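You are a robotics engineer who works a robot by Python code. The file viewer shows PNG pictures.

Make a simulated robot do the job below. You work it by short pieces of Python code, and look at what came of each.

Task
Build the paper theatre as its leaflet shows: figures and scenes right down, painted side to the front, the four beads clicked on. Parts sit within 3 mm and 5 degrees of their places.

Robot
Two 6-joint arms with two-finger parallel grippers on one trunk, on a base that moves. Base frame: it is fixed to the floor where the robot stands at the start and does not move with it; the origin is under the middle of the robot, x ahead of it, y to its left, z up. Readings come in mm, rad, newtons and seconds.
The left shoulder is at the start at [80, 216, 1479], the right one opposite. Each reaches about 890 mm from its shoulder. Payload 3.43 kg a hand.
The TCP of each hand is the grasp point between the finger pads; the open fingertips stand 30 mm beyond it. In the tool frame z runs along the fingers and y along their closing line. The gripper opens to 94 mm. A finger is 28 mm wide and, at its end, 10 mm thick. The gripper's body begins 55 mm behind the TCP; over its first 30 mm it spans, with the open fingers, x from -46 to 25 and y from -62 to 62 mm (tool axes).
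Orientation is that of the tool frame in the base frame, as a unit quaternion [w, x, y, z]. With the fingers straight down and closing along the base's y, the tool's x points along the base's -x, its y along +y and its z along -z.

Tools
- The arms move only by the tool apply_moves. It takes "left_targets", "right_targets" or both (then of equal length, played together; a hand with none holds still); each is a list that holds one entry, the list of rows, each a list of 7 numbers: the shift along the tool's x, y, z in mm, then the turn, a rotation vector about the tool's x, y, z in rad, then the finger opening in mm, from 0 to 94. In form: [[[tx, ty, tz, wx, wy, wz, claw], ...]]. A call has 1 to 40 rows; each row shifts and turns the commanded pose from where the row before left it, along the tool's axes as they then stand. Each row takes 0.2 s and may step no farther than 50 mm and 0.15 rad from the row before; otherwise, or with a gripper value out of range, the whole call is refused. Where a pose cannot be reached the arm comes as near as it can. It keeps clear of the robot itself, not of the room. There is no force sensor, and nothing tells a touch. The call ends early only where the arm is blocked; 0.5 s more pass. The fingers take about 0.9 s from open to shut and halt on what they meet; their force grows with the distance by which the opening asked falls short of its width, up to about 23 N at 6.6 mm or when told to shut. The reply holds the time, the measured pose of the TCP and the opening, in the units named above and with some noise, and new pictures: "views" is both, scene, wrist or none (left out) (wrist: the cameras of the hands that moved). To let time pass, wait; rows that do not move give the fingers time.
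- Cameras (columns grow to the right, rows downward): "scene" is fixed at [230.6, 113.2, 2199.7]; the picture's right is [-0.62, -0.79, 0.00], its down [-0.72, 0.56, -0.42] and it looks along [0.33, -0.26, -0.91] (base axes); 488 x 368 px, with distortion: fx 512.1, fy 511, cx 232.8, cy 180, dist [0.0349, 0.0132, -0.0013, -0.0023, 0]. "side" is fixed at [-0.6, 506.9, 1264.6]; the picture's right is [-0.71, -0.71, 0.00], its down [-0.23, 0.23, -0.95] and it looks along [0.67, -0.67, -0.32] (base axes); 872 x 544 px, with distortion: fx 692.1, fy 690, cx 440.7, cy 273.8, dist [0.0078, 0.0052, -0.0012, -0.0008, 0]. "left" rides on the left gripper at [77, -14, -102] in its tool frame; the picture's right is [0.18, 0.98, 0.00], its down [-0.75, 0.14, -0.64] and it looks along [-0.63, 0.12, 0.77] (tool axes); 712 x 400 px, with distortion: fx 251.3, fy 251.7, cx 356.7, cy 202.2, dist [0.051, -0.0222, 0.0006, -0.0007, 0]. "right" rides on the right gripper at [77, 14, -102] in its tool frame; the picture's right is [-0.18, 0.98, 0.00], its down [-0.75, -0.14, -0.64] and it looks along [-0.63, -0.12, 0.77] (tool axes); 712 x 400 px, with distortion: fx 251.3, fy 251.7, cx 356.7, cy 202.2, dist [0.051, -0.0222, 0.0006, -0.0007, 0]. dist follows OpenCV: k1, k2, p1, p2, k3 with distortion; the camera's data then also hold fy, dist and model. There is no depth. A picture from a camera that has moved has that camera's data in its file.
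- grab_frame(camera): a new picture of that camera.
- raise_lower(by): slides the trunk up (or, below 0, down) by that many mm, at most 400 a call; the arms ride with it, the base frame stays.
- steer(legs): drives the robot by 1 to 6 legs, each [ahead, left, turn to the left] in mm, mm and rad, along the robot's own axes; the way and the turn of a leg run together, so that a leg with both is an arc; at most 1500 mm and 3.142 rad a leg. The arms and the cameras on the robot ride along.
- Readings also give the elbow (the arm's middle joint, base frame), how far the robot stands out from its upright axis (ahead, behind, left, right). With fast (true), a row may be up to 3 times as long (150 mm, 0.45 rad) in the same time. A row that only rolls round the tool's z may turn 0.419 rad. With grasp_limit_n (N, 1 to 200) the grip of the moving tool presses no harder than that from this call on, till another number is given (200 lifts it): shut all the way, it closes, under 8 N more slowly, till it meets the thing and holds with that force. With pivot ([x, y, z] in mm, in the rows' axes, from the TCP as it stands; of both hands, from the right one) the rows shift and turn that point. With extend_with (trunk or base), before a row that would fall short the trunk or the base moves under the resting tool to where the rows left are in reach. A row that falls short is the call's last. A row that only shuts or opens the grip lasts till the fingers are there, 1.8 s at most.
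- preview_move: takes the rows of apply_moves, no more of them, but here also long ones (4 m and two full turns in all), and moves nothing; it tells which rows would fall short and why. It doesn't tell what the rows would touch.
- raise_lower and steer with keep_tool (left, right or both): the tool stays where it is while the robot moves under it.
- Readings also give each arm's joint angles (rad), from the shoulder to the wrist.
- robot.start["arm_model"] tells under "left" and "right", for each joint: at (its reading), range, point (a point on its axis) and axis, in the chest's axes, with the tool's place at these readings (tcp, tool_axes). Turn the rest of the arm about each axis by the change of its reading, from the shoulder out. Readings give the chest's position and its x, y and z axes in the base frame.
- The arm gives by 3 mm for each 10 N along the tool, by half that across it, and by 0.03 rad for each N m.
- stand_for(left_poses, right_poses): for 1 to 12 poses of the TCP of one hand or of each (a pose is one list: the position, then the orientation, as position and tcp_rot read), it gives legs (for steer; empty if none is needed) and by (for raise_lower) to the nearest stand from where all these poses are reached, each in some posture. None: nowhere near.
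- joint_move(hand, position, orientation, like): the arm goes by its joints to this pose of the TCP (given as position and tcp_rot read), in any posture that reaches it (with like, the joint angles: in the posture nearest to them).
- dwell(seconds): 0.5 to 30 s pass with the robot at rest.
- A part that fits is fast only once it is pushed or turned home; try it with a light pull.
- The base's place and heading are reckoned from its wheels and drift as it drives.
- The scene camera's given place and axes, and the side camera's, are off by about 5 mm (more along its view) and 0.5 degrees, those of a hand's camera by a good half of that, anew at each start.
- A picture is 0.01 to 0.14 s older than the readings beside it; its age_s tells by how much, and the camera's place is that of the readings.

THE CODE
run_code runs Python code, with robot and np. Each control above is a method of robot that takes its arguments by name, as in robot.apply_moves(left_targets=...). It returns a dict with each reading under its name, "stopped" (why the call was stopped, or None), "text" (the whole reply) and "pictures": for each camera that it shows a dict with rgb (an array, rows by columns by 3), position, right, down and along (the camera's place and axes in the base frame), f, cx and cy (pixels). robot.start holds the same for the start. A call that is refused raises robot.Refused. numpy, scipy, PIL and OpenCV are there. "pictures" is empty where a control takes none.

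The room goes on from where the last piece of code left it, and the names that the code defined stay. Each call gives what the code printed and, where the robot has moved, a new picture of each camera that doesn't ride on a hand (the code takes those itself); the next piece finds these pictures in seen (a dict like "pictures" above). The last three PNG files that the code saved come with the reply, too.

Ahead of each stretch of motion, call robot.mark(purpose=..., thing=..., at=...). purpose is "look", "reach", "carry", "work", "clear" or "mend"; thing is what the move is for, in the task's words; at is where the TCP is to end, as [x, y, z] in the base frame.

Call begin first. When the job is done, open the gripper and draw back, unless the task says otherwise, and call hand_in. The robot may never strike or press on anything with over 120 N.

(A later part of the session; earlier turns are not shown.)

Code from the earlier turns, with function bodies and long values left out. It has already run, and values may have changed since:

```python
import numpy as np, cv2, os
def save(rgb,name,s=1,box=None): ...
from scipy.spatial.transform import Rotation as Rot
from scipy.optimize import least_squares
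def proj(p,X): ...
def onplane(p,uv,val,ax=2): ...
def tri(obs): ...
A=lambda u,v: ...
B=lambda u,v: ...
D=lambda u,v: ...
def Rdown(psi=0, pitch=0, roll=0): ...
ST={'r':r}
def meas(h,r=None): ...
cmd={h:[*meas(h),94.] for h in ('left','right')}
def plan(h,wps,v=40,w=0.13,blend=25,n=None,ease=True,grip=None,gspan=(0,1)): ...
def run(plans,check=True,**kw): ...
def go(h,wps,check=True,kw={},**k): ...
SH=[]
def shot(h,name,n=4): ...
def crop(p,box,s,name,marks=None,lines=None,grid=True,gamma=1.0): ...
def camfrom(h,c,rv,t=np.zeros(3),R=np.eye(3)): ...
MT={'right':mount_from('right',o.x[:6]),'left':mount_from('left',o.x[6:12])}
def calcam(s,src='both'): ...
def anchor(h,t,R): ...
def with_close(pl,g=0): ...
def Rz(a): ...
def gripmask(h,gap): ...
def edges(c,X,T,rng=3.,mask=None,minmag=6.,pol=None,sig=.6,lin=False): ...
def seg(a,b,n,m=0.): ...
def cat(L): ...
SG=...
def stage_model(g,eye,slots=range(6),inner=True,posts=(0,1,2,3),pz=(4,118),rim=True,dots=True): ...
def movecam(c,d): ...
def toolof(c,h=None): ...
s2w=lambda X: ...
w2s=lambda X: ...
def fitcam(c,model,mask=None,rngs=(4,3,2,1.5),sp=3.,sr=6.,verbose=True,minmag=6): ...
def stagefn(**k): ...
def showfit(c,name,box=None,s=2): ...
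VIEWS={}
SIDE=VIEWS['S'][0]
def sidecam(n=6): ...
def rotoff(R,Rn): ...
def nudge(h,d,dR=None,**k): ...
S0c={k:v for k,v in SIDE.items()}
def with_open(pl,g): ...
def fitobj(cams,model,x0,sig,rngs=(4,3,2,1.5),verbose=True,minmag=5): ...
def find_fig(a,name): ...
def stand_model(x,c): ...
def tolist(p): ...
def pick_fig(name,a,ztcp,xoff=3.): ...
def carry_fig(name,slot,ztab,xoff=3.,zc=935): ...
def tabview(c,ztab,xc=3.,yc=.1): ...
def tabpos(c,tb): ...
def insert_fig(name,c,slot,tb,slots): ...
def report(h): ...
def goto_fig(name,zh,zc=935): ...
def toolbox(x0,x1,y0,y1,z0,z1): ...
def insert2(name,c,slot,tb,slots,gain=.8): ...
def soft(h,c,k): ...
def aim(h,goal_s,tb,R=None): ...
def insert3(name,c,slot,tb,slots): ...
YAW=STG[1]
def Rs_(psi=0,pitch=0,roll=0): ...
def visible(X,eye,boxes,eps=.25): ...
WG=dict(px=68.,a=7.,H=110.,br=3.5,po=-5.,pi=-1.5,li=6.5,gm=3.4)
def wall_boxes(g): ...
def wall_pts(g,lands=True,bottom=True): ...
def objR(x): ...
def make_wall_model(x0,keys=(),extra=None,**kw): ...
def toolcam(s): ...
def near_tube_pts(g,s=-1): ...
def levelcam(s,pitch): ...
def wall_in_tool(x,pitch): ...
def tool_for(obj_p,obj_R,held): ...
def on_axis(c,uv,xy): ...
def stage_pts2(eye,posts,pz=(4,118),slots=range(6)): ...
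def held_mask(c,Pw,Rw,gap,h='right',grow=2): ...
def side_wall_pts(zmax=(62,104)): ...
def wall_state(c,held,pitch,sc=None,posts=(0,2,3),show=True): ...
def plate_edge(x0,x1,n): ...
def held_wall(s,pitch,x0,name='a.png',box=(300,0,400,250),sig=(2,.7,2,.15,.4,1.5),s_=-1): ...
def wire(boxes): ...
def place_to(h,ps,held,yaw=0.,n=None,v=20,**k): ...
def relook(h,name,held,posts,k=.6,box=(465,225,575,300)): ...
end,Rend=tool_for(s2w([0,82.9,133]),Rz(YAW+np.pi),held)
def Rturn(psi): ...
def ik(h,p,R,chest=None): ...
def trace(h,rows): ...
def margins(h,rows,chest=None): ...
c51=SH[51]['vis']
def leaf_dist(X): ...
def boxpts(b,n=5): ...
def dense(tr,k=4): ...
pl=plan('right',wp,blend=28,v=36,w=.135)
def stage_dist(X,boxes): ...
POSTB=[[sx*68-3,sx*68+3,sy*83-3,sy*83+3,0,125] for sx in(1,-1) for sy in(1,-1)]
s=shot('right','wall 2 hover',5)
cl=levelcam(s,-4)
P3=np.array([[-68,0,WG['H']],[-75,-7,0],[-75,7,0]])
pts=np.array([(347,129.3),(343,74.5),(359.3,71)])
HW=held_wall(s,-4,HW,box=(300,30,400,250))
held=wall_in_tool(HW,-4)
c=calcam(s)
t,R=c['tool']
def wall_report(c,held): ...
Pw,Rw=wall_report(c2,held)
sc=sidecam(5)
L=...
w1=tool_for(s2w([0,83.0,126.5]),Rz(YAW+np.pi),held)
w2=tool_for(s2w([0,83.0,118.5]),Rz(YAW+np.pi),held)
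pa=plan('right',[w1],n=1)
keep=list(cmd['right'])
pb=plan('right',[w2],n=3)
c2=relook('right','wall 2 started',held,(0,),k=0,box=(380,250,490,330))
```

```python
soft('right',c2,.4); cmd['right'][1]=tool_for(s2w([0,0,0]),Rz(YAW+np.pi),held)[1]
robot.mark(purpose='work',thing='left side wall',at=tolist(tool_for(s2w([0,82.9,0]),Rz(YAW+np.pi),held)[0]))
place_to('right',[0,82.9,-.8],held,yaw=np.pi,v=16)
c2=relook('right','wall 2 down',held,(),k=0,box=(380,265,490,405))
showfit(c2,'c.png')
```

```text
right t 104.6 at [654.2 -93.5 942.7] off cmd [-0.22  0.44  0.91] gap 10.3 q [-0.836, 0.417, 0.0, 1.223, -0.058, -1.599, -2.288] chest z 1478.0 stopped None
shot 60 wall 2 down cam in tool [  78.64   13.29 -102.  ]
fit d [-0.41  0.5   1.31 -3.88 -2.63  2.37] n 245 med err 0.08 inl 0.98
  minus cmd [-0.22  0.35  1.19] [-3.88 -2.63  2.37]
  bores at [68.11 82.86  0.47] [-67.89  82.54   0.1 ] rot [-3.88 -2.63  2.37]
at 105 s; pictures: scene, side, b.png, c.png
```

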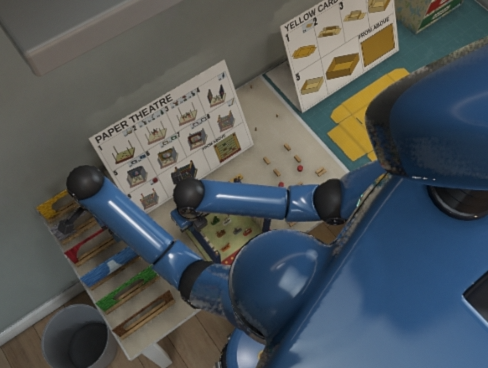

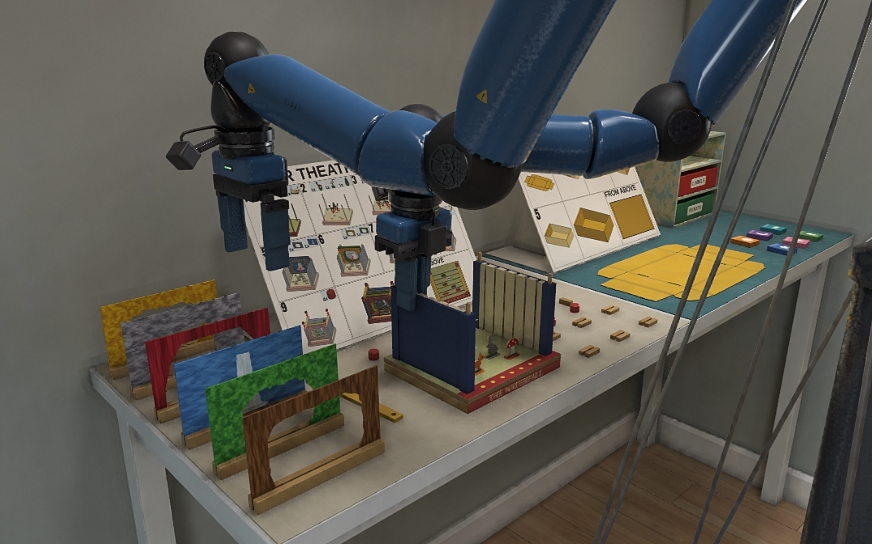

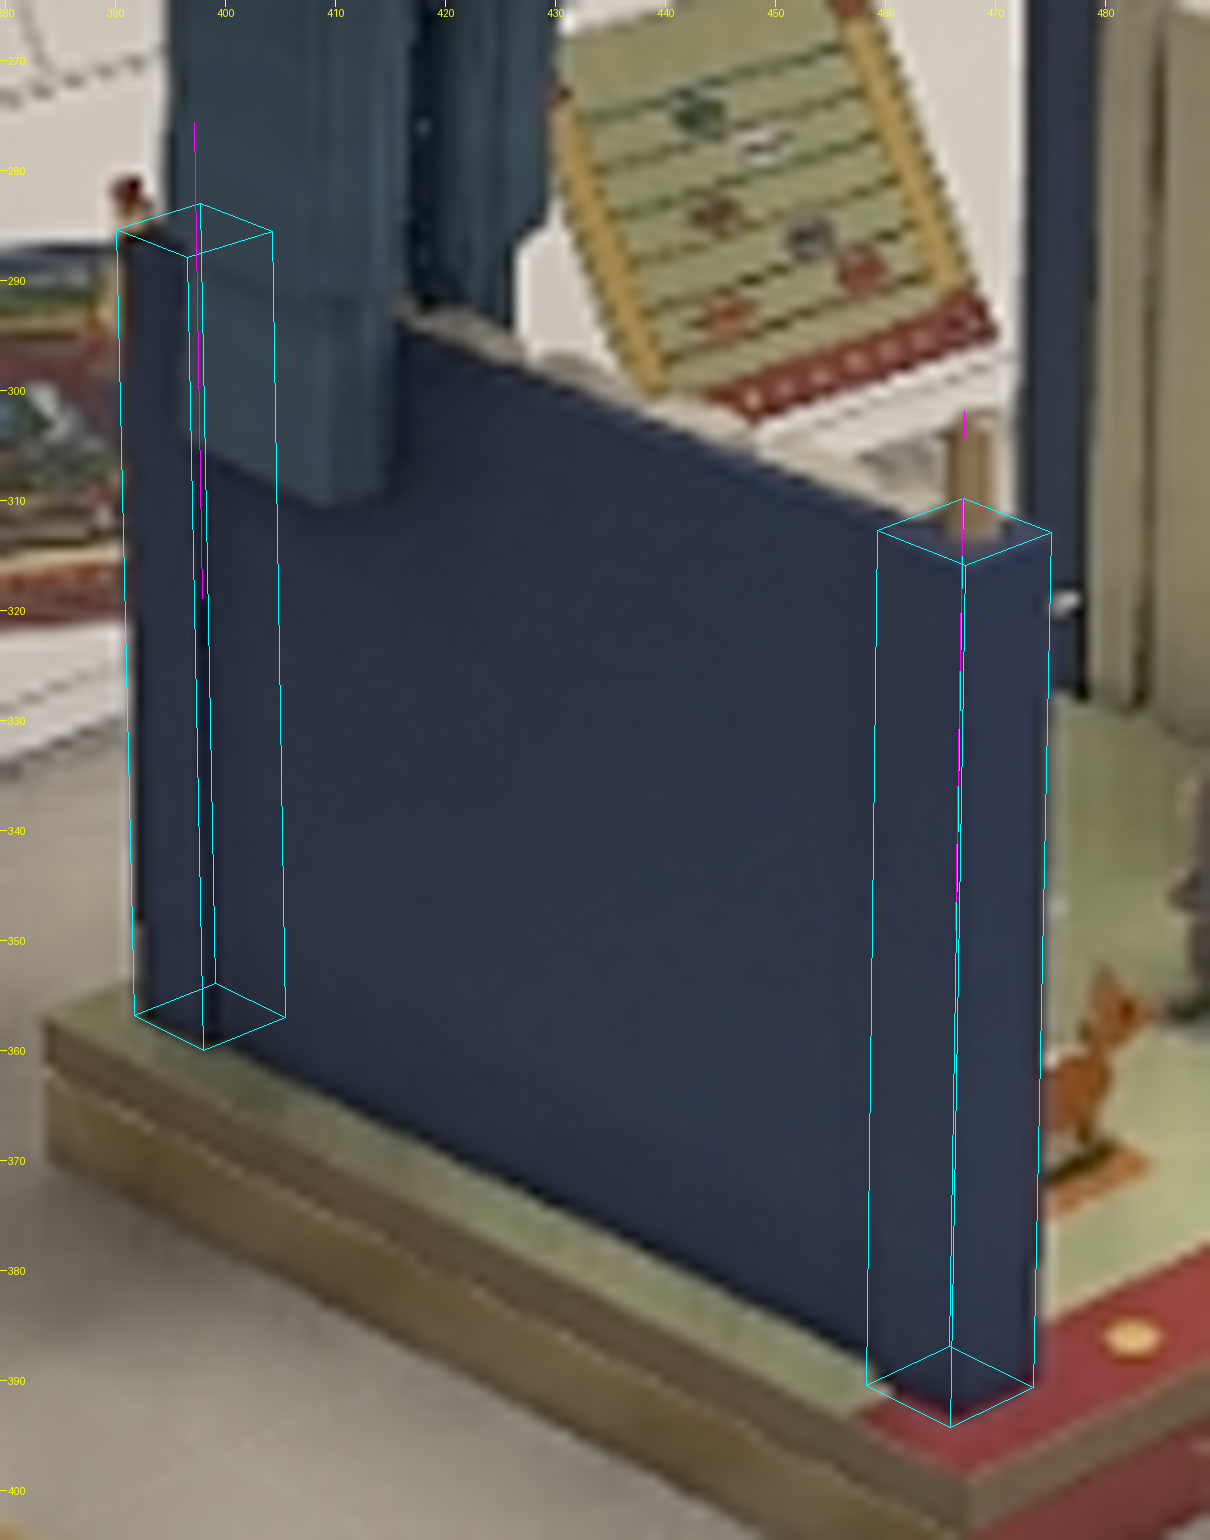

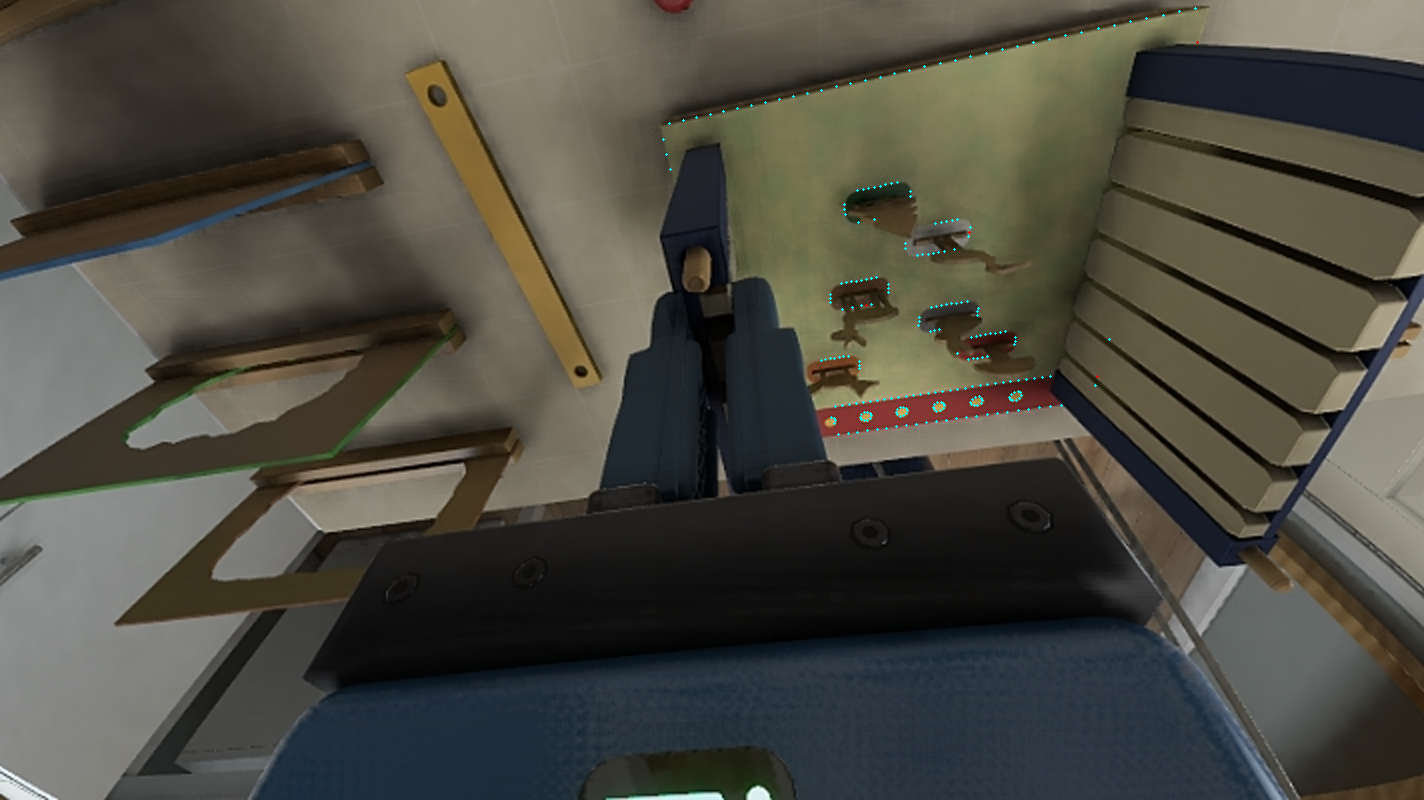

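```python
c3=calcam(SH[3]); c2_=calcam(SH[2])
print('leg foot',onplane(c3,D(704,100),0),onplane(c3,D(726,102),0),onplane(c2_,D(682,283),0),onplane(c2_,D(702,285),0))
print('table corner',onplane(c3,D(640,262),801),onplane(c3,D(622,470),801))
for z in(100,200):
    print(z,'wheel',[onplane(c3,D(*q),z)[:2] for q in((440,3),(480,20),(510,60),(522,110),(520,200),(330,12),(250,45))])
print('stay feet',[onplane(c3,D(*q),250)[:2] for q in((497,178),(215,97))])
c57=SH[57]['vis']; c60=SH[60]['vis']; c5=calcam(SH[5])
SC={'blue':[[(SIDE,B(378,413)),(c57,D(117,212))],[(SIDE,B(884,260)),(c57,D(405,148)),(c60,D(158,242)),(c51,D(1280,207))]],
'green':[[(SIDE,B(501,513)),(c57,D(224,340))],[(SIDE,B(1023,335)),(c57,D(476,300)),(c60,D(333,456))]],
'brown':[[(SIDE,B(653,623)),(c57,D(310,438)),(c60,D(117,624))],[(SIDE,B(1189,423)),(c57,D(528,409))]],
'red':[[(SIDE,B(262,328))],[(SIDE,B(750,191)),(c51,D(1196,309))]],
'grey':[[(SIDE,B(163,252)),(c51,D(1367,347))],[(SIDE,B(636,130)),(c51,D(1139,380))]],
'yellow':[[(SIDE,B(82,187)),(c51,D(1299,402))],[(SIDE,B(541,76)),(c51,D(1102,426))]]}
for k,(a_,b_) in SC.items():
    o=[tri(q)[0] if len(q)>1 else onplane(*q[0],908) for q in(a_,b_)]; print(k,o[0],o[1],np.linalg.norm(o[0]-o[1]),(o[0]+o[1])/2)
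```

```text
leg foot [534.12 216.33   0.  ] [576.49 219.38   0.  ] [569.48 173.72   0.  ] [525.23 189.04   0.  ]
table corner [497.63 249.43 801.  ] [491.88  37.8  801.  ]
100 wheel [array([106.3 , 297.88]), array([164.83, 285.81]), array([205.73, 239.31]), array([217.78, 168.31]), array([197.78,  10.17]), array([-67.44, 259.73]), array([-211.02,  194.88])]
200 wheel [array([147.14, 308.17]), array([199.98, 297.27]), array([236.89, 255.3 ]), array([247.77, 191.21]), array([229.71,  48.47]), array([ -9.67, 273.73]), array([-139.27,  215.19])]
stay feet [array([212.57,  97.38]), array([-181.3 ,  149.65])]
blue [717.07 215.08 910.01] [710.74  50.78 909.29] 164.42121427724203 [713.91 132.93 909.65]
green [639.25 218.25 909.51] [632.02  54.3  909.4 ] 164.10480345642438 [635.63 136.27 909.45]
brown [559.95 219.46 910.5 ] [550.71  58.41 910.61] 161.31461540480822 [555.33 138.94 910.56]
red [799.32 212.6  908.  ] [792.02  48.25 908.58] 164.51199392335326 [795.67 130.42 908.29]
grey [875.58 211.92 909.72] [872.35  46.02 909.41] 165.92906585674916 [873.97 128.97 909.56]
yellow [950.82 209.39 910.29] [943.95  44.74 911.06] 164.79657223015906 [947.39 127.07 910.68]
at 105 s; pictures: none, as the robot has not moved
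```

```python
soft('right',c2,.5)
p0=cmd['right'][0].copy(); cmd['right'][2]=22
pl=with_open(plan('right',[(p0+[0,0,66],None),([680,-290,1008],Rs_(np.pi/2,4)),([700,-480,1060],Rs_(0,20))],grip=30,gspan=(.5,.6),blend=30,w=.14),22)
margins('right',pl[0])
robot.mark(purpose='clear',thing='left side wall',at=[700,-480,1060])
run({'right':pl})
sB=shot('right','parked, before side step',4); sBl=shot('left','before side step',4)
robot.mark(purpose='reach',thing='blue scene',at=tolist(meas('left')[0]))
r0=ST['r']; r=robot.steer(legs=[[0,300,0]],keep_tool='both'); ST['r']=r; print(r['text'])
a=shot('right','parked',4); b=shot('left','after side step',4)
save(a['rgb'],'a.png',2); save(b['rgb'],'b.png',2)
```

```text
q6 [1.59 1.66 1.75 1.8  1.83 1.84 1.85 1.86 1.87 1.88 1.88 1.89 1.89 1.9  1.9  1.89 1.88 1.87 1.86 1.85 1.84 1.82 1.81 1.8  1.79 1.78 1.78]
d max 599.5265816438726
right t 110.7 at [ 705.6 -479.  1062. ] off cmd [5.6 1.  2. ] gap 30.5 q [0.045, 0.007, 0.0, 2.131, 0.003, -1.792, -0.017] chest z 1478.1 stopped None
shot 61 parked, before side step cam in tool [  78.02   13.39 -103.07]
shot 62 before side step cam in tool [  79.02  -13.29 -102.22]
time_s: 117.0
left_position: [758.8, 74.6, 1024.5]
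left_tcp_rot: [0.001, 0.718, 0.696, -0.002]
left_finger_gap: 93.9
left_joint angles: [-0.396, 0.415, 0.0, 1.487, 0.003, -1.901, -1.208]
left_elbow: [469.5, 192.9, 1159.5]
right_position: [702.9, -482.6, 1063.4]
right_tcp_rot: [0.172, 0.011, 0.985, -0.003]
right_finger_gap: 30.5
right_joint angles: [0.766, 0.332, 0.0, 1.698, 0.234, -1.763, -0.667]
right_elbow: [415.3, -276.0, 1148.3]
trunk travel left (down, up): [-810.0, 30.0]
robot x, y, heading: [224.3, 49.8, 0.004]
stands out: [597.0, 351.0, 346.0, 585.0]
chest position: [223.6, 48.1, 1478.8]
chest axes: [[1.0, 0.0033, -0.0003], [-0.0033, 1.0, -0.0005], [0.0003, 0.0005, 1.0]]
shot 63 parked cam in tool [  77.78   12.92 -100.75]
shot 64 after side step cam in tool [  78.26  -14.39 -102.62]
at 117 s; pictures: scene, side, a.png, b.png
```

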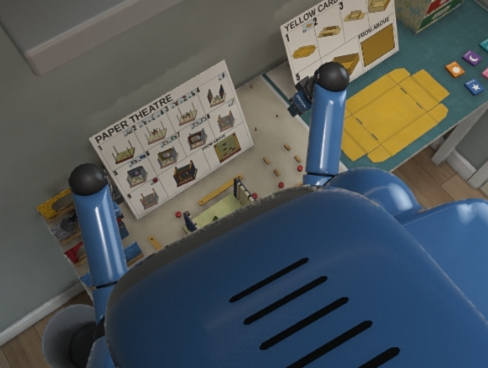

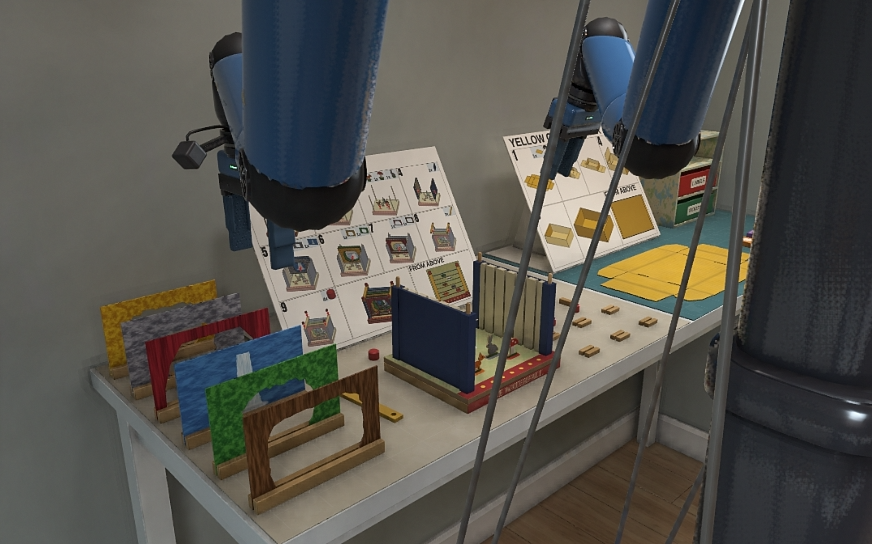

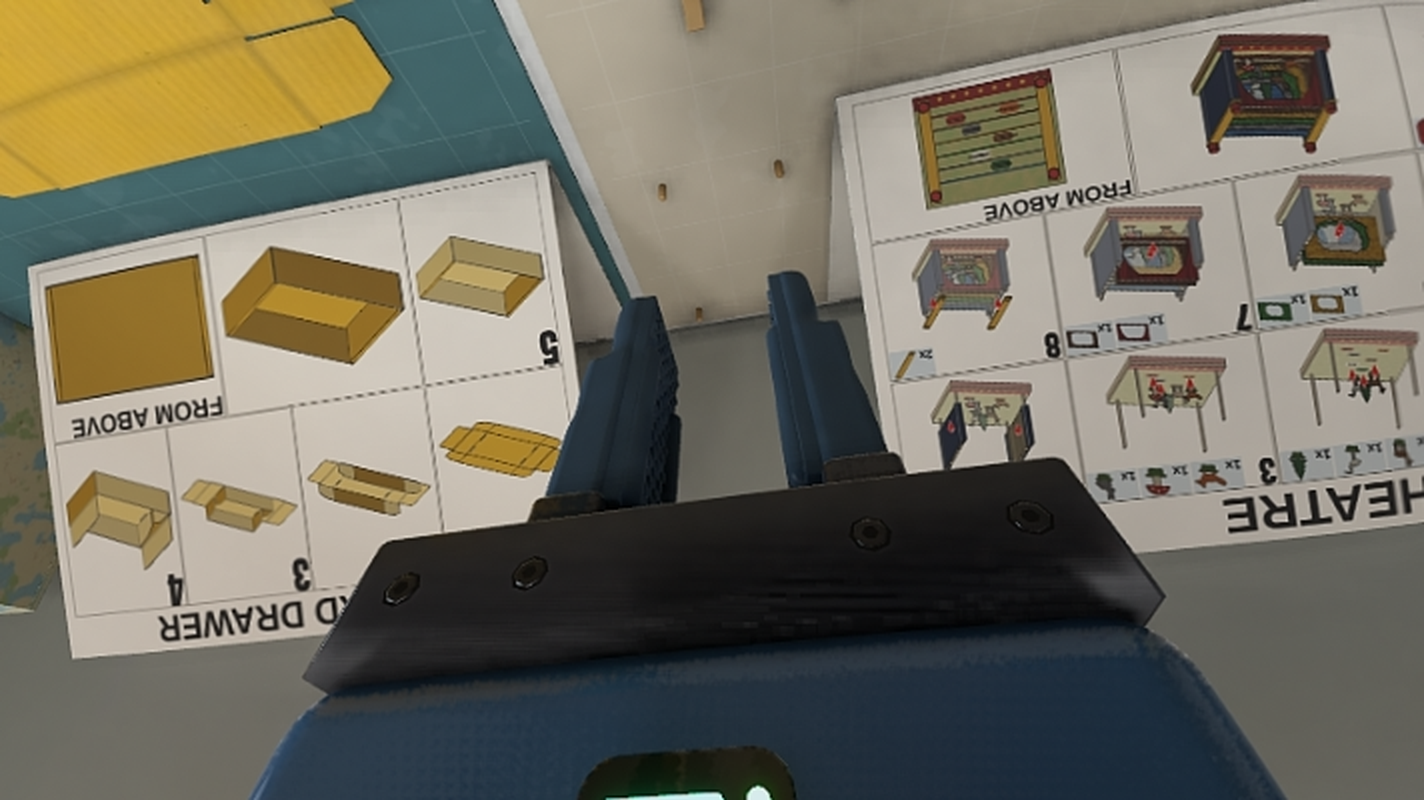

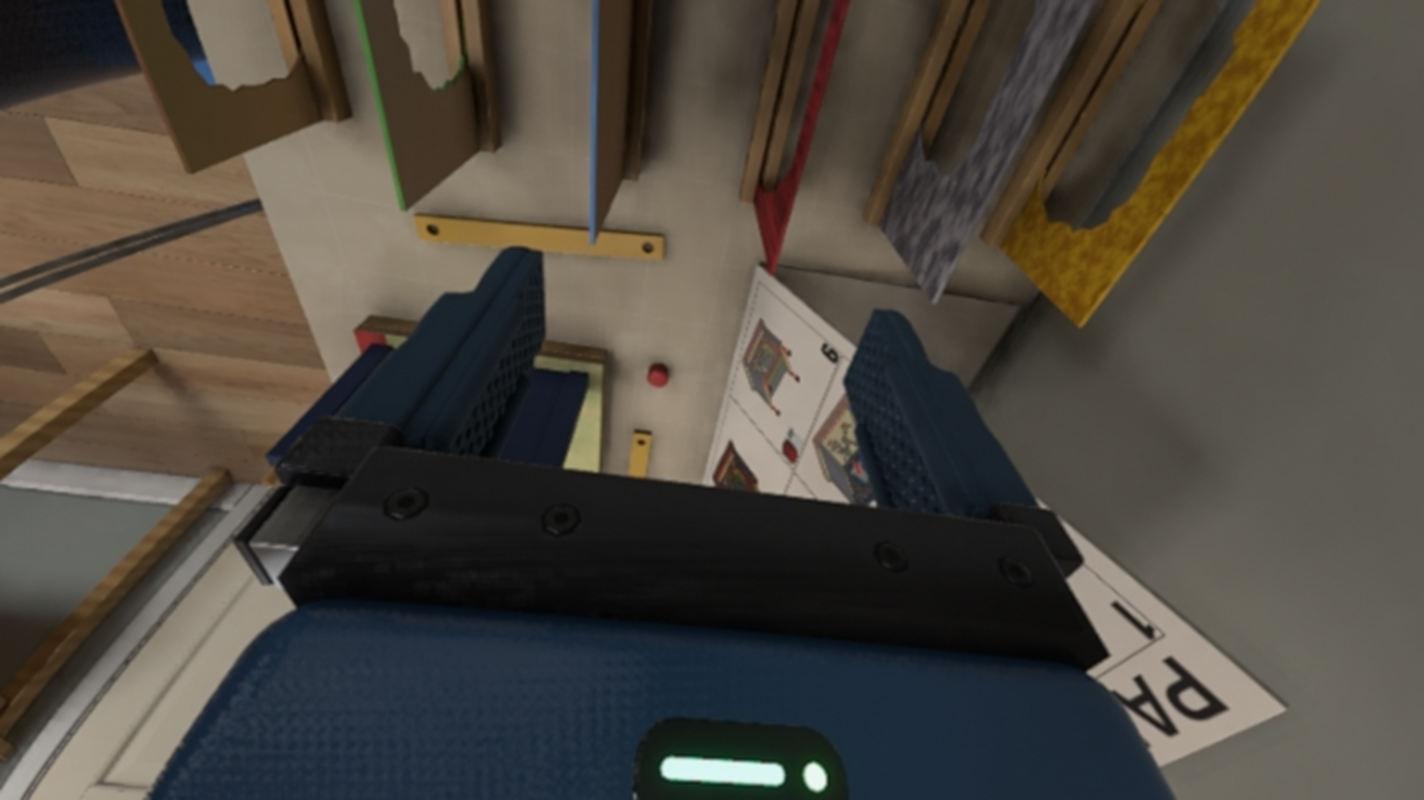

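```python
r2a=tri([(c60,D(437,95)),(c57,D(533,73)),(c51,D(1100,157))]); r2b=tri([(c60,D(581,371)),(c57,D(621,276)),(SIDE,A(214,857))]); print(r2a,r2b)
r1a=tri([(SH[35]['vis'],D(380,421)),(SH[43]['vis'],D(244,260)),(c51,D(846,219)),(SH[23]['vis'],D(396,266))]); r1b=tri([(SH[35]['vis'],D(89,59)),(VIEWS['2'][0],D(94,227)),(SIDE,A(545,477))]); print(r1a,r1b,np.linalg.norm(r1a[0]-r1b[0]),np.linalg.norm(r2a[0]-r2b[0]))
b1=tri([(c51,D(947,208)),(SH[43]['vis'],D(366,429)),(SH[23]['vis'],D(479,422))]); print(b1)
KP=[(r2a[0],(647,247),(645,257)),(r2b[0],(433,229),(433,239)),(b1[0],(658,375),(656,382)),(r1a[0],(642,441),(639,447)),(np.array([710.7,50.8,909.3]),(593,243),(591,257)),(np.array([632,54.3,909.4]),(405,209),(404,224)),(np.array([872.4,46,909.4]),(936,302),(927,315)),(np.array([944,44.7,910]),(1081,327),(1073,339)),(np.array([792,48.3,909]),(773,275),(768,290))]
def pnp(c,X,uv,sp=6,sr=4):
    o=least_squares(lambda d:np.r_[((proj(movecam(c,d),X)-uv)/.5).ravel(),d[:3]/sp,d[3:]/sr],np.zeros(6),loss='soft_l1'); print('pnp',o.x,np.abs(o.fun[:-6]).mean()*.5); return movecam(c,o.x)
X=np.array([k[0] for k in KP])
v5=pnp(calcam(SH[5]),X,np.array([D(*k[2]) for k in KP])); v64=pnp(calcam(SH[64]),X,np.array([D(*k[1]) for k in KP]))
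for v,s in((v5,SH[5]),(v64,SH[64])):
    t,R=toolof(v,'left'); print(t,t-calcam(s)['tool'][0],rotoff(R,calcam(s)['tool'][1]),rotoff(R,cmd['left'][1]))
```

```text
(array([728.54,   8.65, 806.14]), array([-0.07,  0.28, -0.11, -0.25, -0.25,  0.  ])) (array([592.37,  -1.2 , 806.05]), array([ 0.55,  0.18, -0.02,  0.08, -0.69,  0.01]))
(array([ 733.7 , -171.17,  806.57]), array([-0.5 ,  0.13,  0.19, -0.01, -0.16,  0.03,  0.25, -0.04])) (array([ 728.3 , -306.78,  807.17]), array([ 0.19, -0.04, -0.12, -0.16, -0.33, -0.49])) 135.7149763431399 136.52474825199977
(array([743.6 , -93.55, 806.74]), array([-0.01, -0.07,  0.01,  0.24, -0.04, -0.24]))
pnp [-2.6  -1.37 -1.75  0.06 -2.62 -1.19] 0.7235530934907225
pnp [ 0.75 -5.93 -1.51  0.36 -1.37 -2.22] 0.7395131976777015
[ 760.14   76.27 1023.17] [-2.43 -1.38 -1.73] [ 0.06 -2.62 -1.19] [ 0.06 -2.62 -1.19]
[ 759.32   69.27 1023.32] [ 0.71 -5.92 -1.52] [ 0.36 -1.37 -2.22] [-0.87 -1.97 -4.8 ]
at 117 s; pictures: none, as the robot has not moved
```

```python
OFF=np.array([1.5,-5.3,-1.])
_calcam0=calcam
def calc(s,src='both'):
    c=_calcam0(s,src); t,R=c['tool']; t=t+OFF; o=camfrom(s['hand'],*MT[s['hand']],t,R); o.update(rgb=s['rgb'],tool=(t,R),hand=s['hand']); return o
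anchor('left',*toolof(v64,'left')); anchor('right',*calc(SH[63])['tool'])
BETA=5
RC=Rs_(-np.pi/2,0,-BETA)
CARD={'blue':[713.9,132.9],'green':[635.6,136.3],'brown':[555.3,138.9],'red':[795.7,130.4],'grey':[873.9,129.0],'yellow':[947.4,127.1]}
def card_hover(name,z=958): return np.array([*CARD[name],z])+Rz(YAW)@[0,40+3,0]
robot.mark(purpose='reach',thing='blue scene',at=tolist(card_hover('blue')))
go('left',[(card_hover('blue',985)+[3,-8,0],RC),(card_hover('blue'),RC)],grip=24,blend=25)
a=shot('left','above blue',5); cb=calc(a); print(cb['tool'][0])
save(a['rgb'],'a.png',2)
```

```text
left t 118.3 at [714.1 181.2 960.7] off cmd [-0.96  5.32  2.7 ] gap 24.1 q [-0.161, 0.168, 0.0, 1.635, 0.091, -1.791, -1.415] chest z 1478.8 stopped None
shot 65 above blue cam in tool [  75.69  -14.94 -102.34]
[714.96 175.24 959.94]
at 118 s; pictures: scene, side, a.png
```

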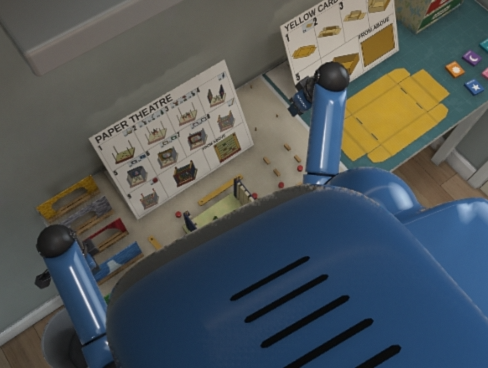

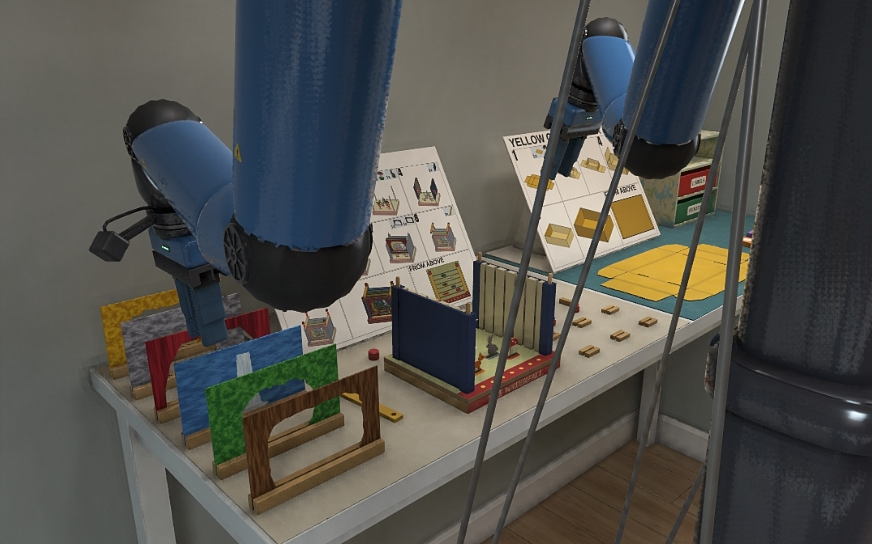

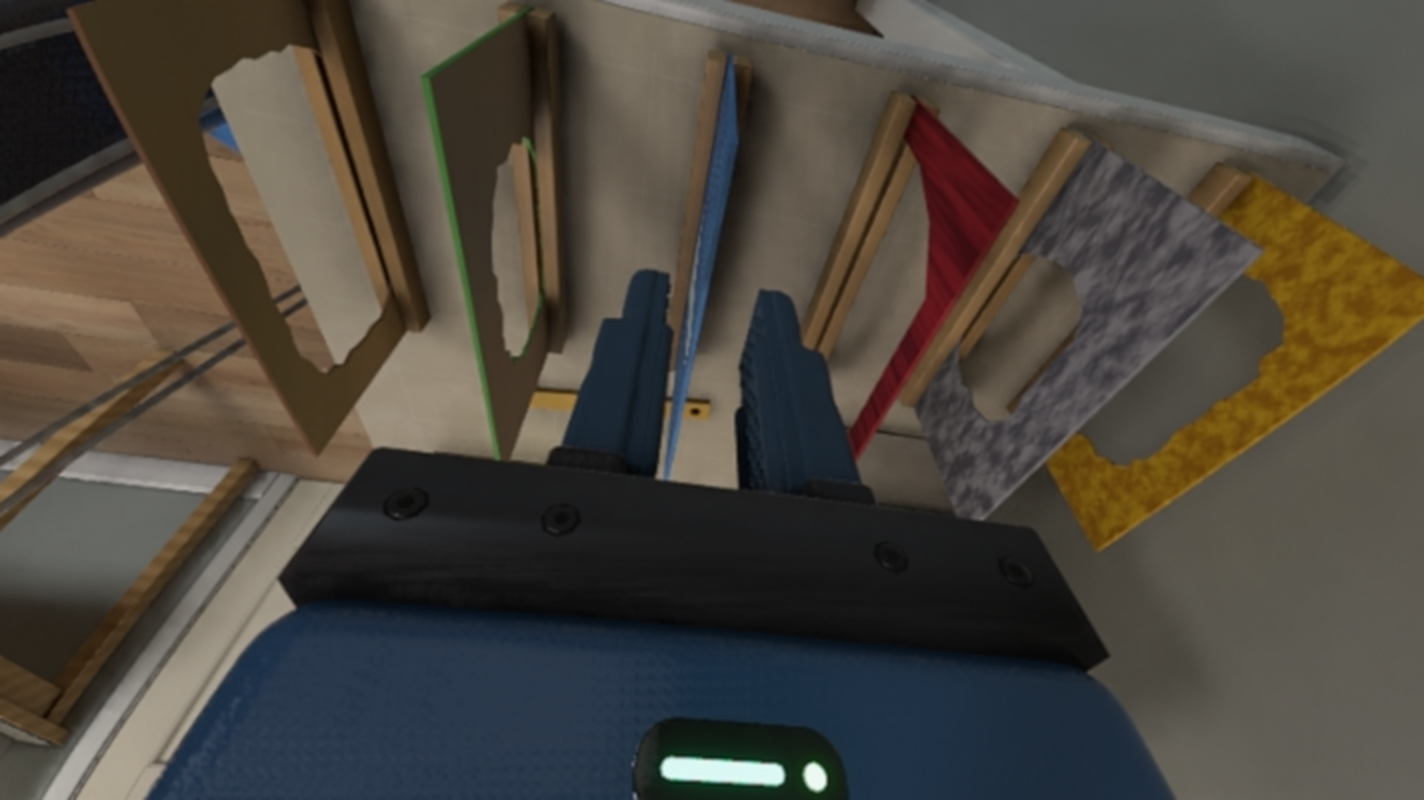

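```python
CG=dict(W=165.,H=108.5,t=1.0)
def card_sil(W,H,t,eye,zmin=20,n=24,bottom=False):
    """silhouette edges of a card; frame: x normal, y along, z up, origin bottom centre"""
    L=[]; fx=np.sign(eye[0]) if abs(eye[0])>t else 0
    def add(mk,other_front):
        # mk(sx) gives the edge on face side sx
        for sx in(1,-1):
            if (fx==sx)!=other_front: L.append(mk(sx))
    add(lambda sx:seg([sx*t,-W/2+3,H],[sx*t,W/2-3,H],n),eye[2]>H)
    for sy in(1,-1): add(lambda sx:seg([sx*t,sy*W/2,zmin],[sx*t,sy*W/2,H-3],n*2//3),eye[1]*sy>W/2)
    if bottom: add(lambda sx:seg([sx*t,-W/2+3,0],[sx*t,W/2-3,0],n),eye[2]<0)
    return cat(L)
names=list(CARD); cams={'65':(cb,gripmask('left',24)),'64':(v64,gripmask('left',94)),'S':(S0c,None),'57':(c57,gripmask('right',11)),'60':(c60,gripmask('right',11)),'51':(c51,gripmask('right',11))}
CP={k:np.array([*CARD[k],801.,-1.7,0,0]) for k in names}
for it,rng in enumerate((3,2,1.5,1.2)):
    obs=[]
    for ck,(c,m) in cams.items():
        for k in names:
            x=CP[k]; R=objR(x); eye=(c['position']-x[:3])@R
            X,T=card_sil(CG['W'],CG['H'],1,eye); Xw=X@R.T+x[:3]; vis=np.ones(len(X),bool)
            for k2 in names:
                if k2!=k: y=CP[k2]; R2=objR(y); vis&=visible((Xw-y[:3])@R2,(c['position']-y[:3])@R2,[[-2,2,-85,85,0,111]])
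            ok,mm,n,_=edges(c,Xw,T@R.T,rng,m,5); ok&=vis
            if ok.sum()>2: obs.append((ck,k,eye,ok,mm,n))
    cks=list(cams)
    def f(p):
        r=[]
        for ck,k,eye,ok,mm,n in obs:
            i=names.index(k); x=CP[k].copy(); x[[0,1,3,5]]=p[2+4*i:6+4*i]; j=cks.index(ck); c=movecam(cams[ck][0],p[26+6*j:32+6*j])
            X=card_sil(p[0],p[1],1,eye)[0][ok]@objR(x).T+x[:3]; r.append(((proj(c,X)-mm[ok])*n[ok]).sum(1)/.3)
        for j,ck in enumerate(cks): r.append(p[26+6*j:32+6*j]/({'65':[2,2,1.5,3,3,3],'64':[2,2,1.5,3,3,3]}.get(ck,[.3,.3,.3,.7,.7,.7])))
        r.append((p[2:26].reshape(6,4)[:,2]+1.55)/.5); r.append(p[2:26].reshape(6,4)[:,3]/1.5)
        return np.concatenate(r)
    p0_=np.r_[CG['W'],CG['H'],np.concatenate([CP[k][[0,1,3,5]] for k in names]),np.zeros(6*len(cks))]
    o=least_squares(f,p0_,loss='cauchy',f_scale=max(1,rng-1)); p=o.x; CG.update(W=p[0],H=p[1])
    for i,k in enumerate(names): CP[k][[0,1,3,5]]=p[2+4*i:6+4*i]
    for j,ck in enumerate(cks):
        if ck in('65','64'): cams[ck]=(movecam(cams[ck][0],p[26+6*j:32+6*j]),cams[ck][1])
    print(CG,np.median(np.abs(o.fun))*.3)
for k in names: print(k,CP[k])
print(p[26:].reshape(-1,6))
v65=cams['65'][0]; print(toolof(v65,'left')[0],toolof(v65,'left')[0]-calcam(SH[65])['tool'][0],rotoff(toolof(v65,'left')[1],RC))
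crop(v65,(0,0,712,300),2,'a.png',grid=False,lines=[proj(v65,seg(a_,b_,12)[0]@objR(CP[k]).T+CP[k][:3]) for k in names for a_,b_ in(([0,CG['W']/2,0],[0,CG['W']/2,CG['H']]),([0,CG['W']/2,CG['H']],[0,-CG['W']/2,CG['H']]),([0,-CG['W']/2,0],[0,-CG['W']/2,CG['H']]))])
```

```text
{'W': np.float64(165.27857400832144), 'H': np.float64(108.86398214431324), 't': 1.0} 0.17074673912461652
{'W': np.float64(165.41068550892103), 'H': np.float64(107.9336019617647), 't': 1.0} 0.1449956575974613
{'W': np.float64(165.6151560915219), 'H': np.float64(107.40843003030272), 't': 1.0} 0.14041626073630092
{'W': np.float64(165.59861240746), 'H': np.float64(107.29684511324568), 't': 1.0} 0.1378550283180254
blue [711.87 134.04 801.    -1.62   0.     0.19]
green [631.81 136.18 801.    -1.57   0.     1.44]
brown [552.05 138.45 801.    -1.32   0.     1.2 ]
red [791.51 132.05 801.    -1.61   0.     1.48]
grey [870.95 129.94 801.    -1.45   0.     1.71]
yellow [951.08 127.87 801.    -1.49   0.    -1.12]
[[ 0.64 -0.2   0.22  0.95  1.28 -1.4 ]
 [ 0.68 -0.24 -0.04  0.4   1.45 -1.36]
 [ 0.04  0.02  0.06 -0.24  1.01  0.8 ]
 [-0.02 -1.92  2.28  0.09  0.17  0.14]
 [ 0.83 -0.08  0.04  0.06 -0.09  5.28]
 [-0.4   0.14 -0.22 -0.43  0.28  0.05]]
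[714.45 175.79 958.69] [ 0.98 -4.75 -2.25] [-1.81  4.14  2.66]
at 118 s; pictures: a.png
```

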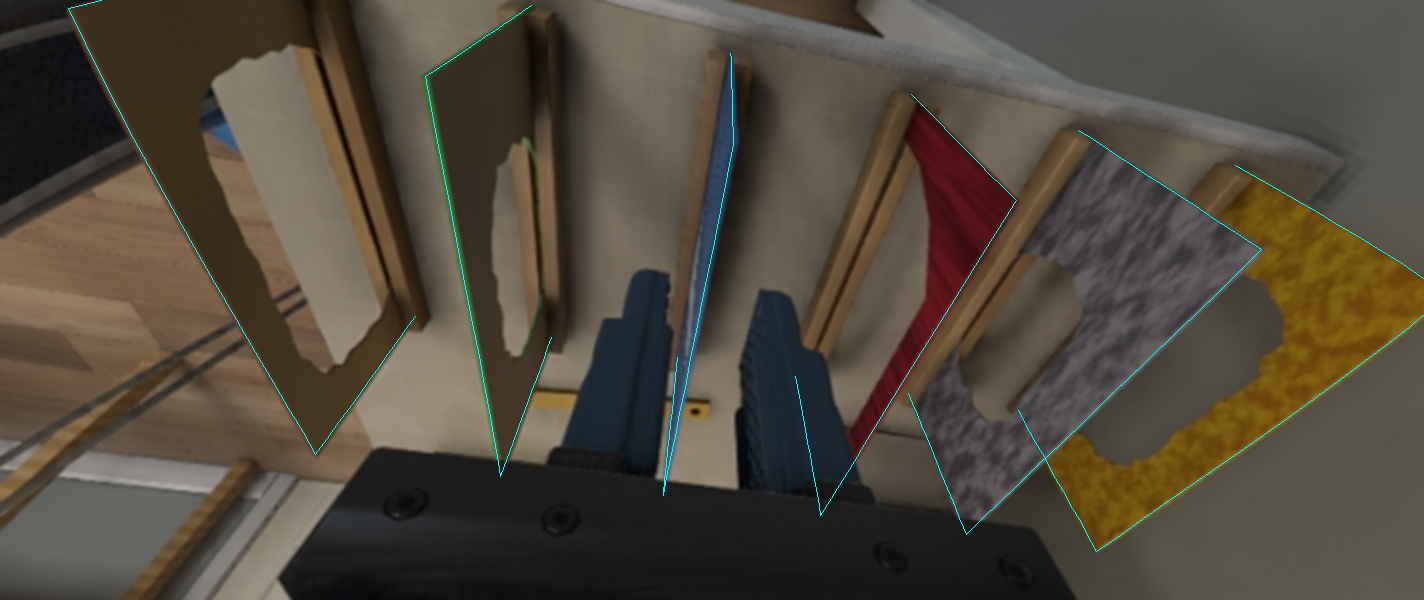

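```python
CG.update(W=165.8,H=107.6)
STX={'brown':552.0,'green':631.8,'blue':711.7,'red':791.5,'grey':871.3,'yellow':951.1}
def card_grasp(name): return np.array([STX[name],CP[name][1],800.7])+Rz(YAW)@[0,40,CG['H']+11]
t,R=toolof(v65,'left'); anchor('left',t,R)
tgt=card_grasp('blue')
robot.mark(purpose='reach',thing='blue scene',at=tolist(tgt))
run({'left':with_close(plan('left',[(tgt+[0,1.5,22],RC),(tgt,RC)],v=20,grip=14))})
g=shot('left','blue gripped',5)
crop(g,(310,10,410,250),5,'a.png',gamma=.7)
```

```text
left t 120.1 at [712.1 178.9 919.7] off cmd [-0.68  4.87  0.4 ] gap 1.1 q [-0.169, 0.162, 0.0, 1.518, 0.08, -1.667, -1.421] chest z 1478.8 stopped None
shot 66 blue gripped cam in tool [  77.94  -13.95 -102.75]
at 120 s; pictures: scene, side, a.png
```

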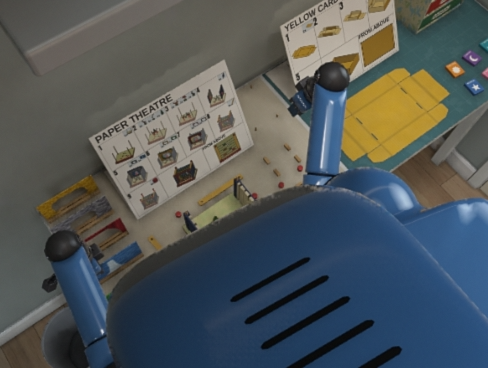

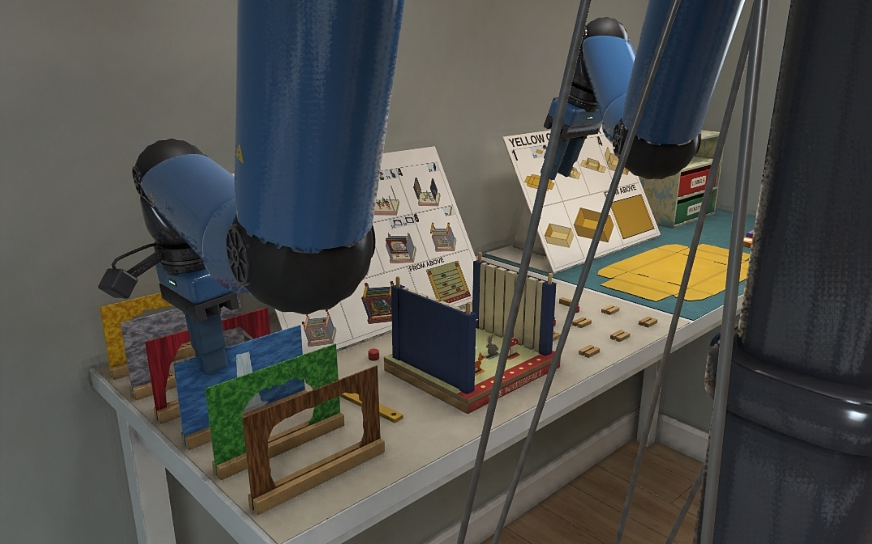

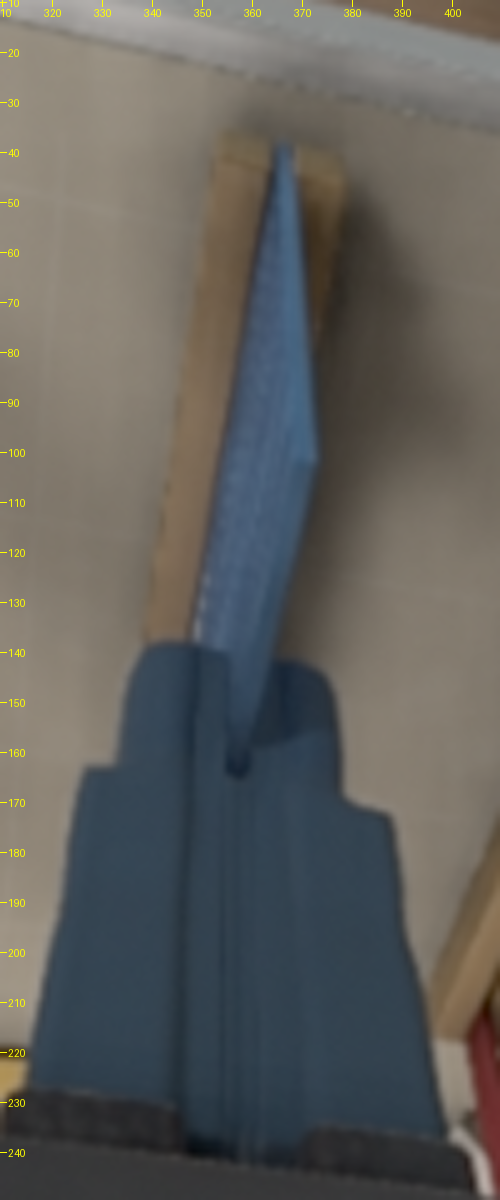

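```python
RL0=Rdown(-np.pi/2,0,np.radians(-BETA))
def card_in_tool(x): return RL0.T@x[:3],RL0.T@objR(x)
def cardpts():
    W,H=CG['W'],CG['H']; return np.array([[0,y,z] for y in np.linspace(-W/2,W/2,34) for z in(0,H)]+[[0,y,z] for y in(-W/2,W/2) for z in np.linspace(0,H,12)])
GRIPB=[[-14,14,-17,17,-55,30],[-25,25,-52,52,-104,-55],[-46,-25,-16,16,-95,-58],[62,105,-30,30,-135,-92]]
GP=np.concatenate([boxpts(b,4) for b in GRIPB])
left_in=set(names); GX={'blue':50,'grey':30,'green':10,'yellow':-10,'brown':-30,'red':-50}; placed=[]
def obstacles(skip=None):
    B=[[-75,75,76,90,0,110.2],[-75,75,-90,-76,0,110.2]]+POSTB
    Cb=[]
    for k in left_in:
        if k!=skip: q=w2s([STX[k],CP[k][1],801]); Cb.append([q[0]-4,q[0]+4,q[1]-83,q[1]+83,-21,88])
    return B,Cb
def check_path(h,rows,held=None,skip=None,chest=None,pts=None):
    margins(h,rows,chest); tr=dense(trace(h,rows),3); B,Cb=obstacles(skip); out={}
    for nm,Pt in(('held',None if held is None else (cardpts() if pts is None else pts)@held[1].T+held[0]),('hand',GP)):
        if Pt is None: continue
        Q=[Pt@R.T+p for p,R in tr]
        d1=[stage_dist(q,B) for q in Q]; d2=[stage_dist(q,Cb) for q in Q] if Cb else [999]; d3=[leaf_dist(q).min() for q in Q]
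        print(nm,'theatre %.0f (row %d, end %.0f) scenes %.0f leaflet %.0f'%(min(d1),np.argmin(d1)//3,d1[-1],min(d2),min(d3)))
def Rb(b): return Rs_(-np.pi/2,0,-b)
HC=np.array([0,-40,-118.6,0,0,0.]); held=card_in_tool(HC)
ROLL=np.radians(-2.0)   # about x: near (left) corner lower
def card_pose(gx,dy,z,roll=0.):
    """pose with the near bottom corner at height z, dy from its centred place"""
    R=Rz(YAW)@Rot.from_rotvec([roll,0,0]).as_matrix(); corner=s2w([gx,CG['W']/2+dy,z]); return corner-R@[0,CG['W']/2,0],R
end,Rend=tool_for(*card_pose(50,-1,117,ROLL),held); print(end,np.degrees(rotoff(Rend,RC)/1000))
p0=cmd['left'][0].copy()
wp=[(p0+[0,0,40],None),([690,130,1030],Rb(10)),([672,50,1068],Rb(12)),(end+[1,25,12],Rb(8)),(end,Rend)]
pl=plan('left',wp,blend=28,v=36); check_path('left',pl[0],held,'blue'); print(robot.preview_move(left_targets=[pl[0]])['text'])
```

```text
[ 665.45 -133.2  1059.02] [-2.    0.05  0.  ]
q6 [1.72 1.81 1.89 1.96 2.   2.02 2.02 2.   1.98 1.96 1.92 1.88 1.86]
d max 562.3618208945408
held theatre 7 (row 12, end 7) scenes 49 leaflet 99
hand theatre 85 (row 12, end 85) scenes 58 leaflet 186
every row is in reach
at 120 s; pictures: scene, side
```

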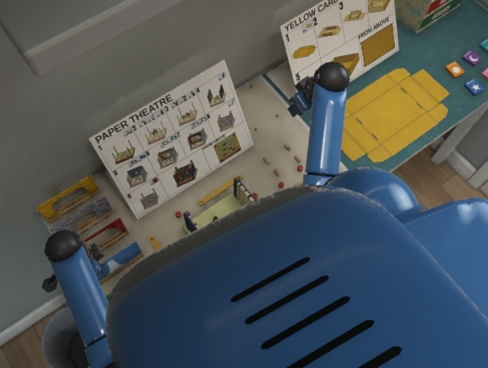

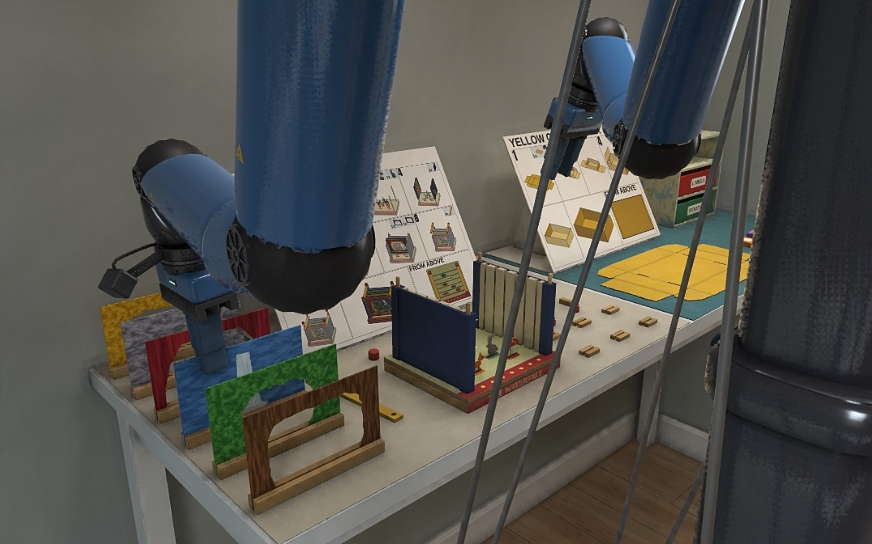

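```python
wp=[(p0+[0,0,46],None),([690,125,1030],Rb(12)),([672,45,1068],Rb(13)),(end+[1,25,12],Rb(8.5)),(end,Rend)]
pl=plan('left',wp,blend=28,v=34); check_path('left',pl[0],held,'blue')
robot.mark(purpose='carry',thing='blue scene',at=tolist(end))
run({'left':pl}); left_in.discard('blue')
s=shot('left','blue hover',6)
def theatre_pts(eye,extra_boxes=(),floor=True):
    L=[]; H=WG['H']; a=WG['a']
    for sy in(1,-1):
        yw=lambda y:sy*(82.9-y)     # wall-local y (grooves at +) to stage y
        for k in range(-2,3):
            L+=[seg([20*k-4,yw(WG['pi']),H],[20*k+4,yw(WG['pi']),H],4),seg([20*k-4,yw(WG['li']),H],[20*k+4,yw(WG['li']),H],4)]
            for s_ in(1,-1): L.append(seg([20*k+s_*(10-WG['gm']),yw(1),H],[20*k+s_*(10-WG['gm']),yw(4),H],3))
        L.append(seg([-57,yw(WG['po']),H],[57,yw(WG['po']),H],20))
        for sx in(1,-1):
            cx=sx*68
            L+=[seg([cx+sx*a,yw(-5),H],[cx+sx*a,yw(5),H],5),seg([cx-5,yw(-a),H],[cx+5,yw(-a),H],4)]
            for ex in(1,-1):
                for ey in(1,-1):
                    # upright edges that are outlines from the eye
                    fx=(eye[0]-(cx+ex*a))*ex>0; fy=(eye[1]-(sy*82.9+ey*a))*ey>0
                    if fx!=fy and ex==sx: L.append(seg([cx+ex*a,sy*82.9+ey*a,4],[cx+ex*a,sy*82.9+ey*a,H-4],14))
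    if floor: L.append(stage_model(SG,eye,inner=False,posts=()))
    X,T=cat(L); B=[[-75,75,76.9,87.8,0,H],[-75,75,-87.8,-76.9,0,H]]+[[sx*68-7,sx*68+7,sy*82.9-7,sy*82.9+7,0,H] for sx in(1,-1) for sy in(1,-1)]+POSTB+list(extra_boxes)
    v=visible(X,eye,B,.3); return X[v],T[v]
def card_mask(c,Pc,Rc,gap,h='left',grow=3):
    m=gripmask(h,gap); mm=np.zeros(m.shape,np.uint8); W,H=CG['W'],CG['H']
    X=np.array([[x,y,z] for x in(-1,1) for y in np.linspace(-W/2,W/2,5) for z in(0,H)])@Rc.T+Pc
    cv2.fillConvexPoly(mm,cv2.convexHull(np.round(proj(c,X)).astype(np.int32)),1)
    return m|(cv2.dilate(mm,np.ones((2*grow+1,2*grow+1),np.uint8))>0)
def theatrefn(c0):
    eb=[[GX[k]-1.5,GX[k]+1.5,-83,83,0,108] for k in placed]
    def f(c): X,T=theatre_pts(w2s(c['position']),eb); return s2w(X),T@Rz(YAW).T
    return f
def look_t(s,held=None,rngs=(4,3,2,1.5),w=.5):
    h=s['hand']; c1=calc(s); t=w*cmd[h][0]+(1-w)*c1['tool'][0]; R=Rot.from_matrix([cmd[h][1],c1['tool'][1]]).mean().as_matrix()
    c=camfrom(h,*MT[h],t,R); c.update(rgb=s['rgb'],hand=h)
    m=gripmask(h,s['gap']) if held is None else card_mask(c,t+R@held[0],R@held[1],s['gap'],h)
    c=fitcam(c,theatrefn(c),m,rngs=rngs,sp=2,sr=4,minmag=4); c['hand']=h; c['tool']=toolof(c); s['vis']=c
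    print('  TCP',w2s(c['tool'][0]),'minus cmd',(c['tool'][0]-cmd[h][0])@Rz(YAW),rotoff(c['tool'][1],cmd[h][1]),'minus reading',c['tool'][0]-calcam(s)['tool'][0])
    return c
c=look_t(s,held); showfit(c,'a.png',(220,0,500,260),5)
crop(s,(340,20,395,120),12,'b.png',gamma=.7)
```

```text
q6 [1.72 1.8  1.87 1.93 1.97 1.99 2.01 2.01 1.99 1.97 1.95 1.91 1.88 1.86]
d max 562.3618208945408
held theatre 7 (row 13, end 7) scenes 49 leaflet 99
hand theatre 85 (row 13, end 85) scenes 59 leaflet 185
left t 123.3 at [ 663.3 -129.3 1059.1] off cmd [-2.15  3.9   0.08] gap 1.1 q [-0.801, 0.499, 0.0, 1.457, 0.089, -1.868, -0.771] chest z 1478.8 stopped None
shot 67 blue hover cam in tool [  77.79  -15.48 -102.02]
fit d [-1.34  2.06  0.4  -3.52 -5.72 -8.21] n 437 med err 0.15 inl 0.91
  TCP [ 47.79  44.21 237.38] minus cmd [-2.21  1.05  0.36] [-3.93 -6.99 -8.52] minus reading [ 0.57 -3.1   0.2 ]
at 123 s; pictures: scene, side, a.png, b.png
```

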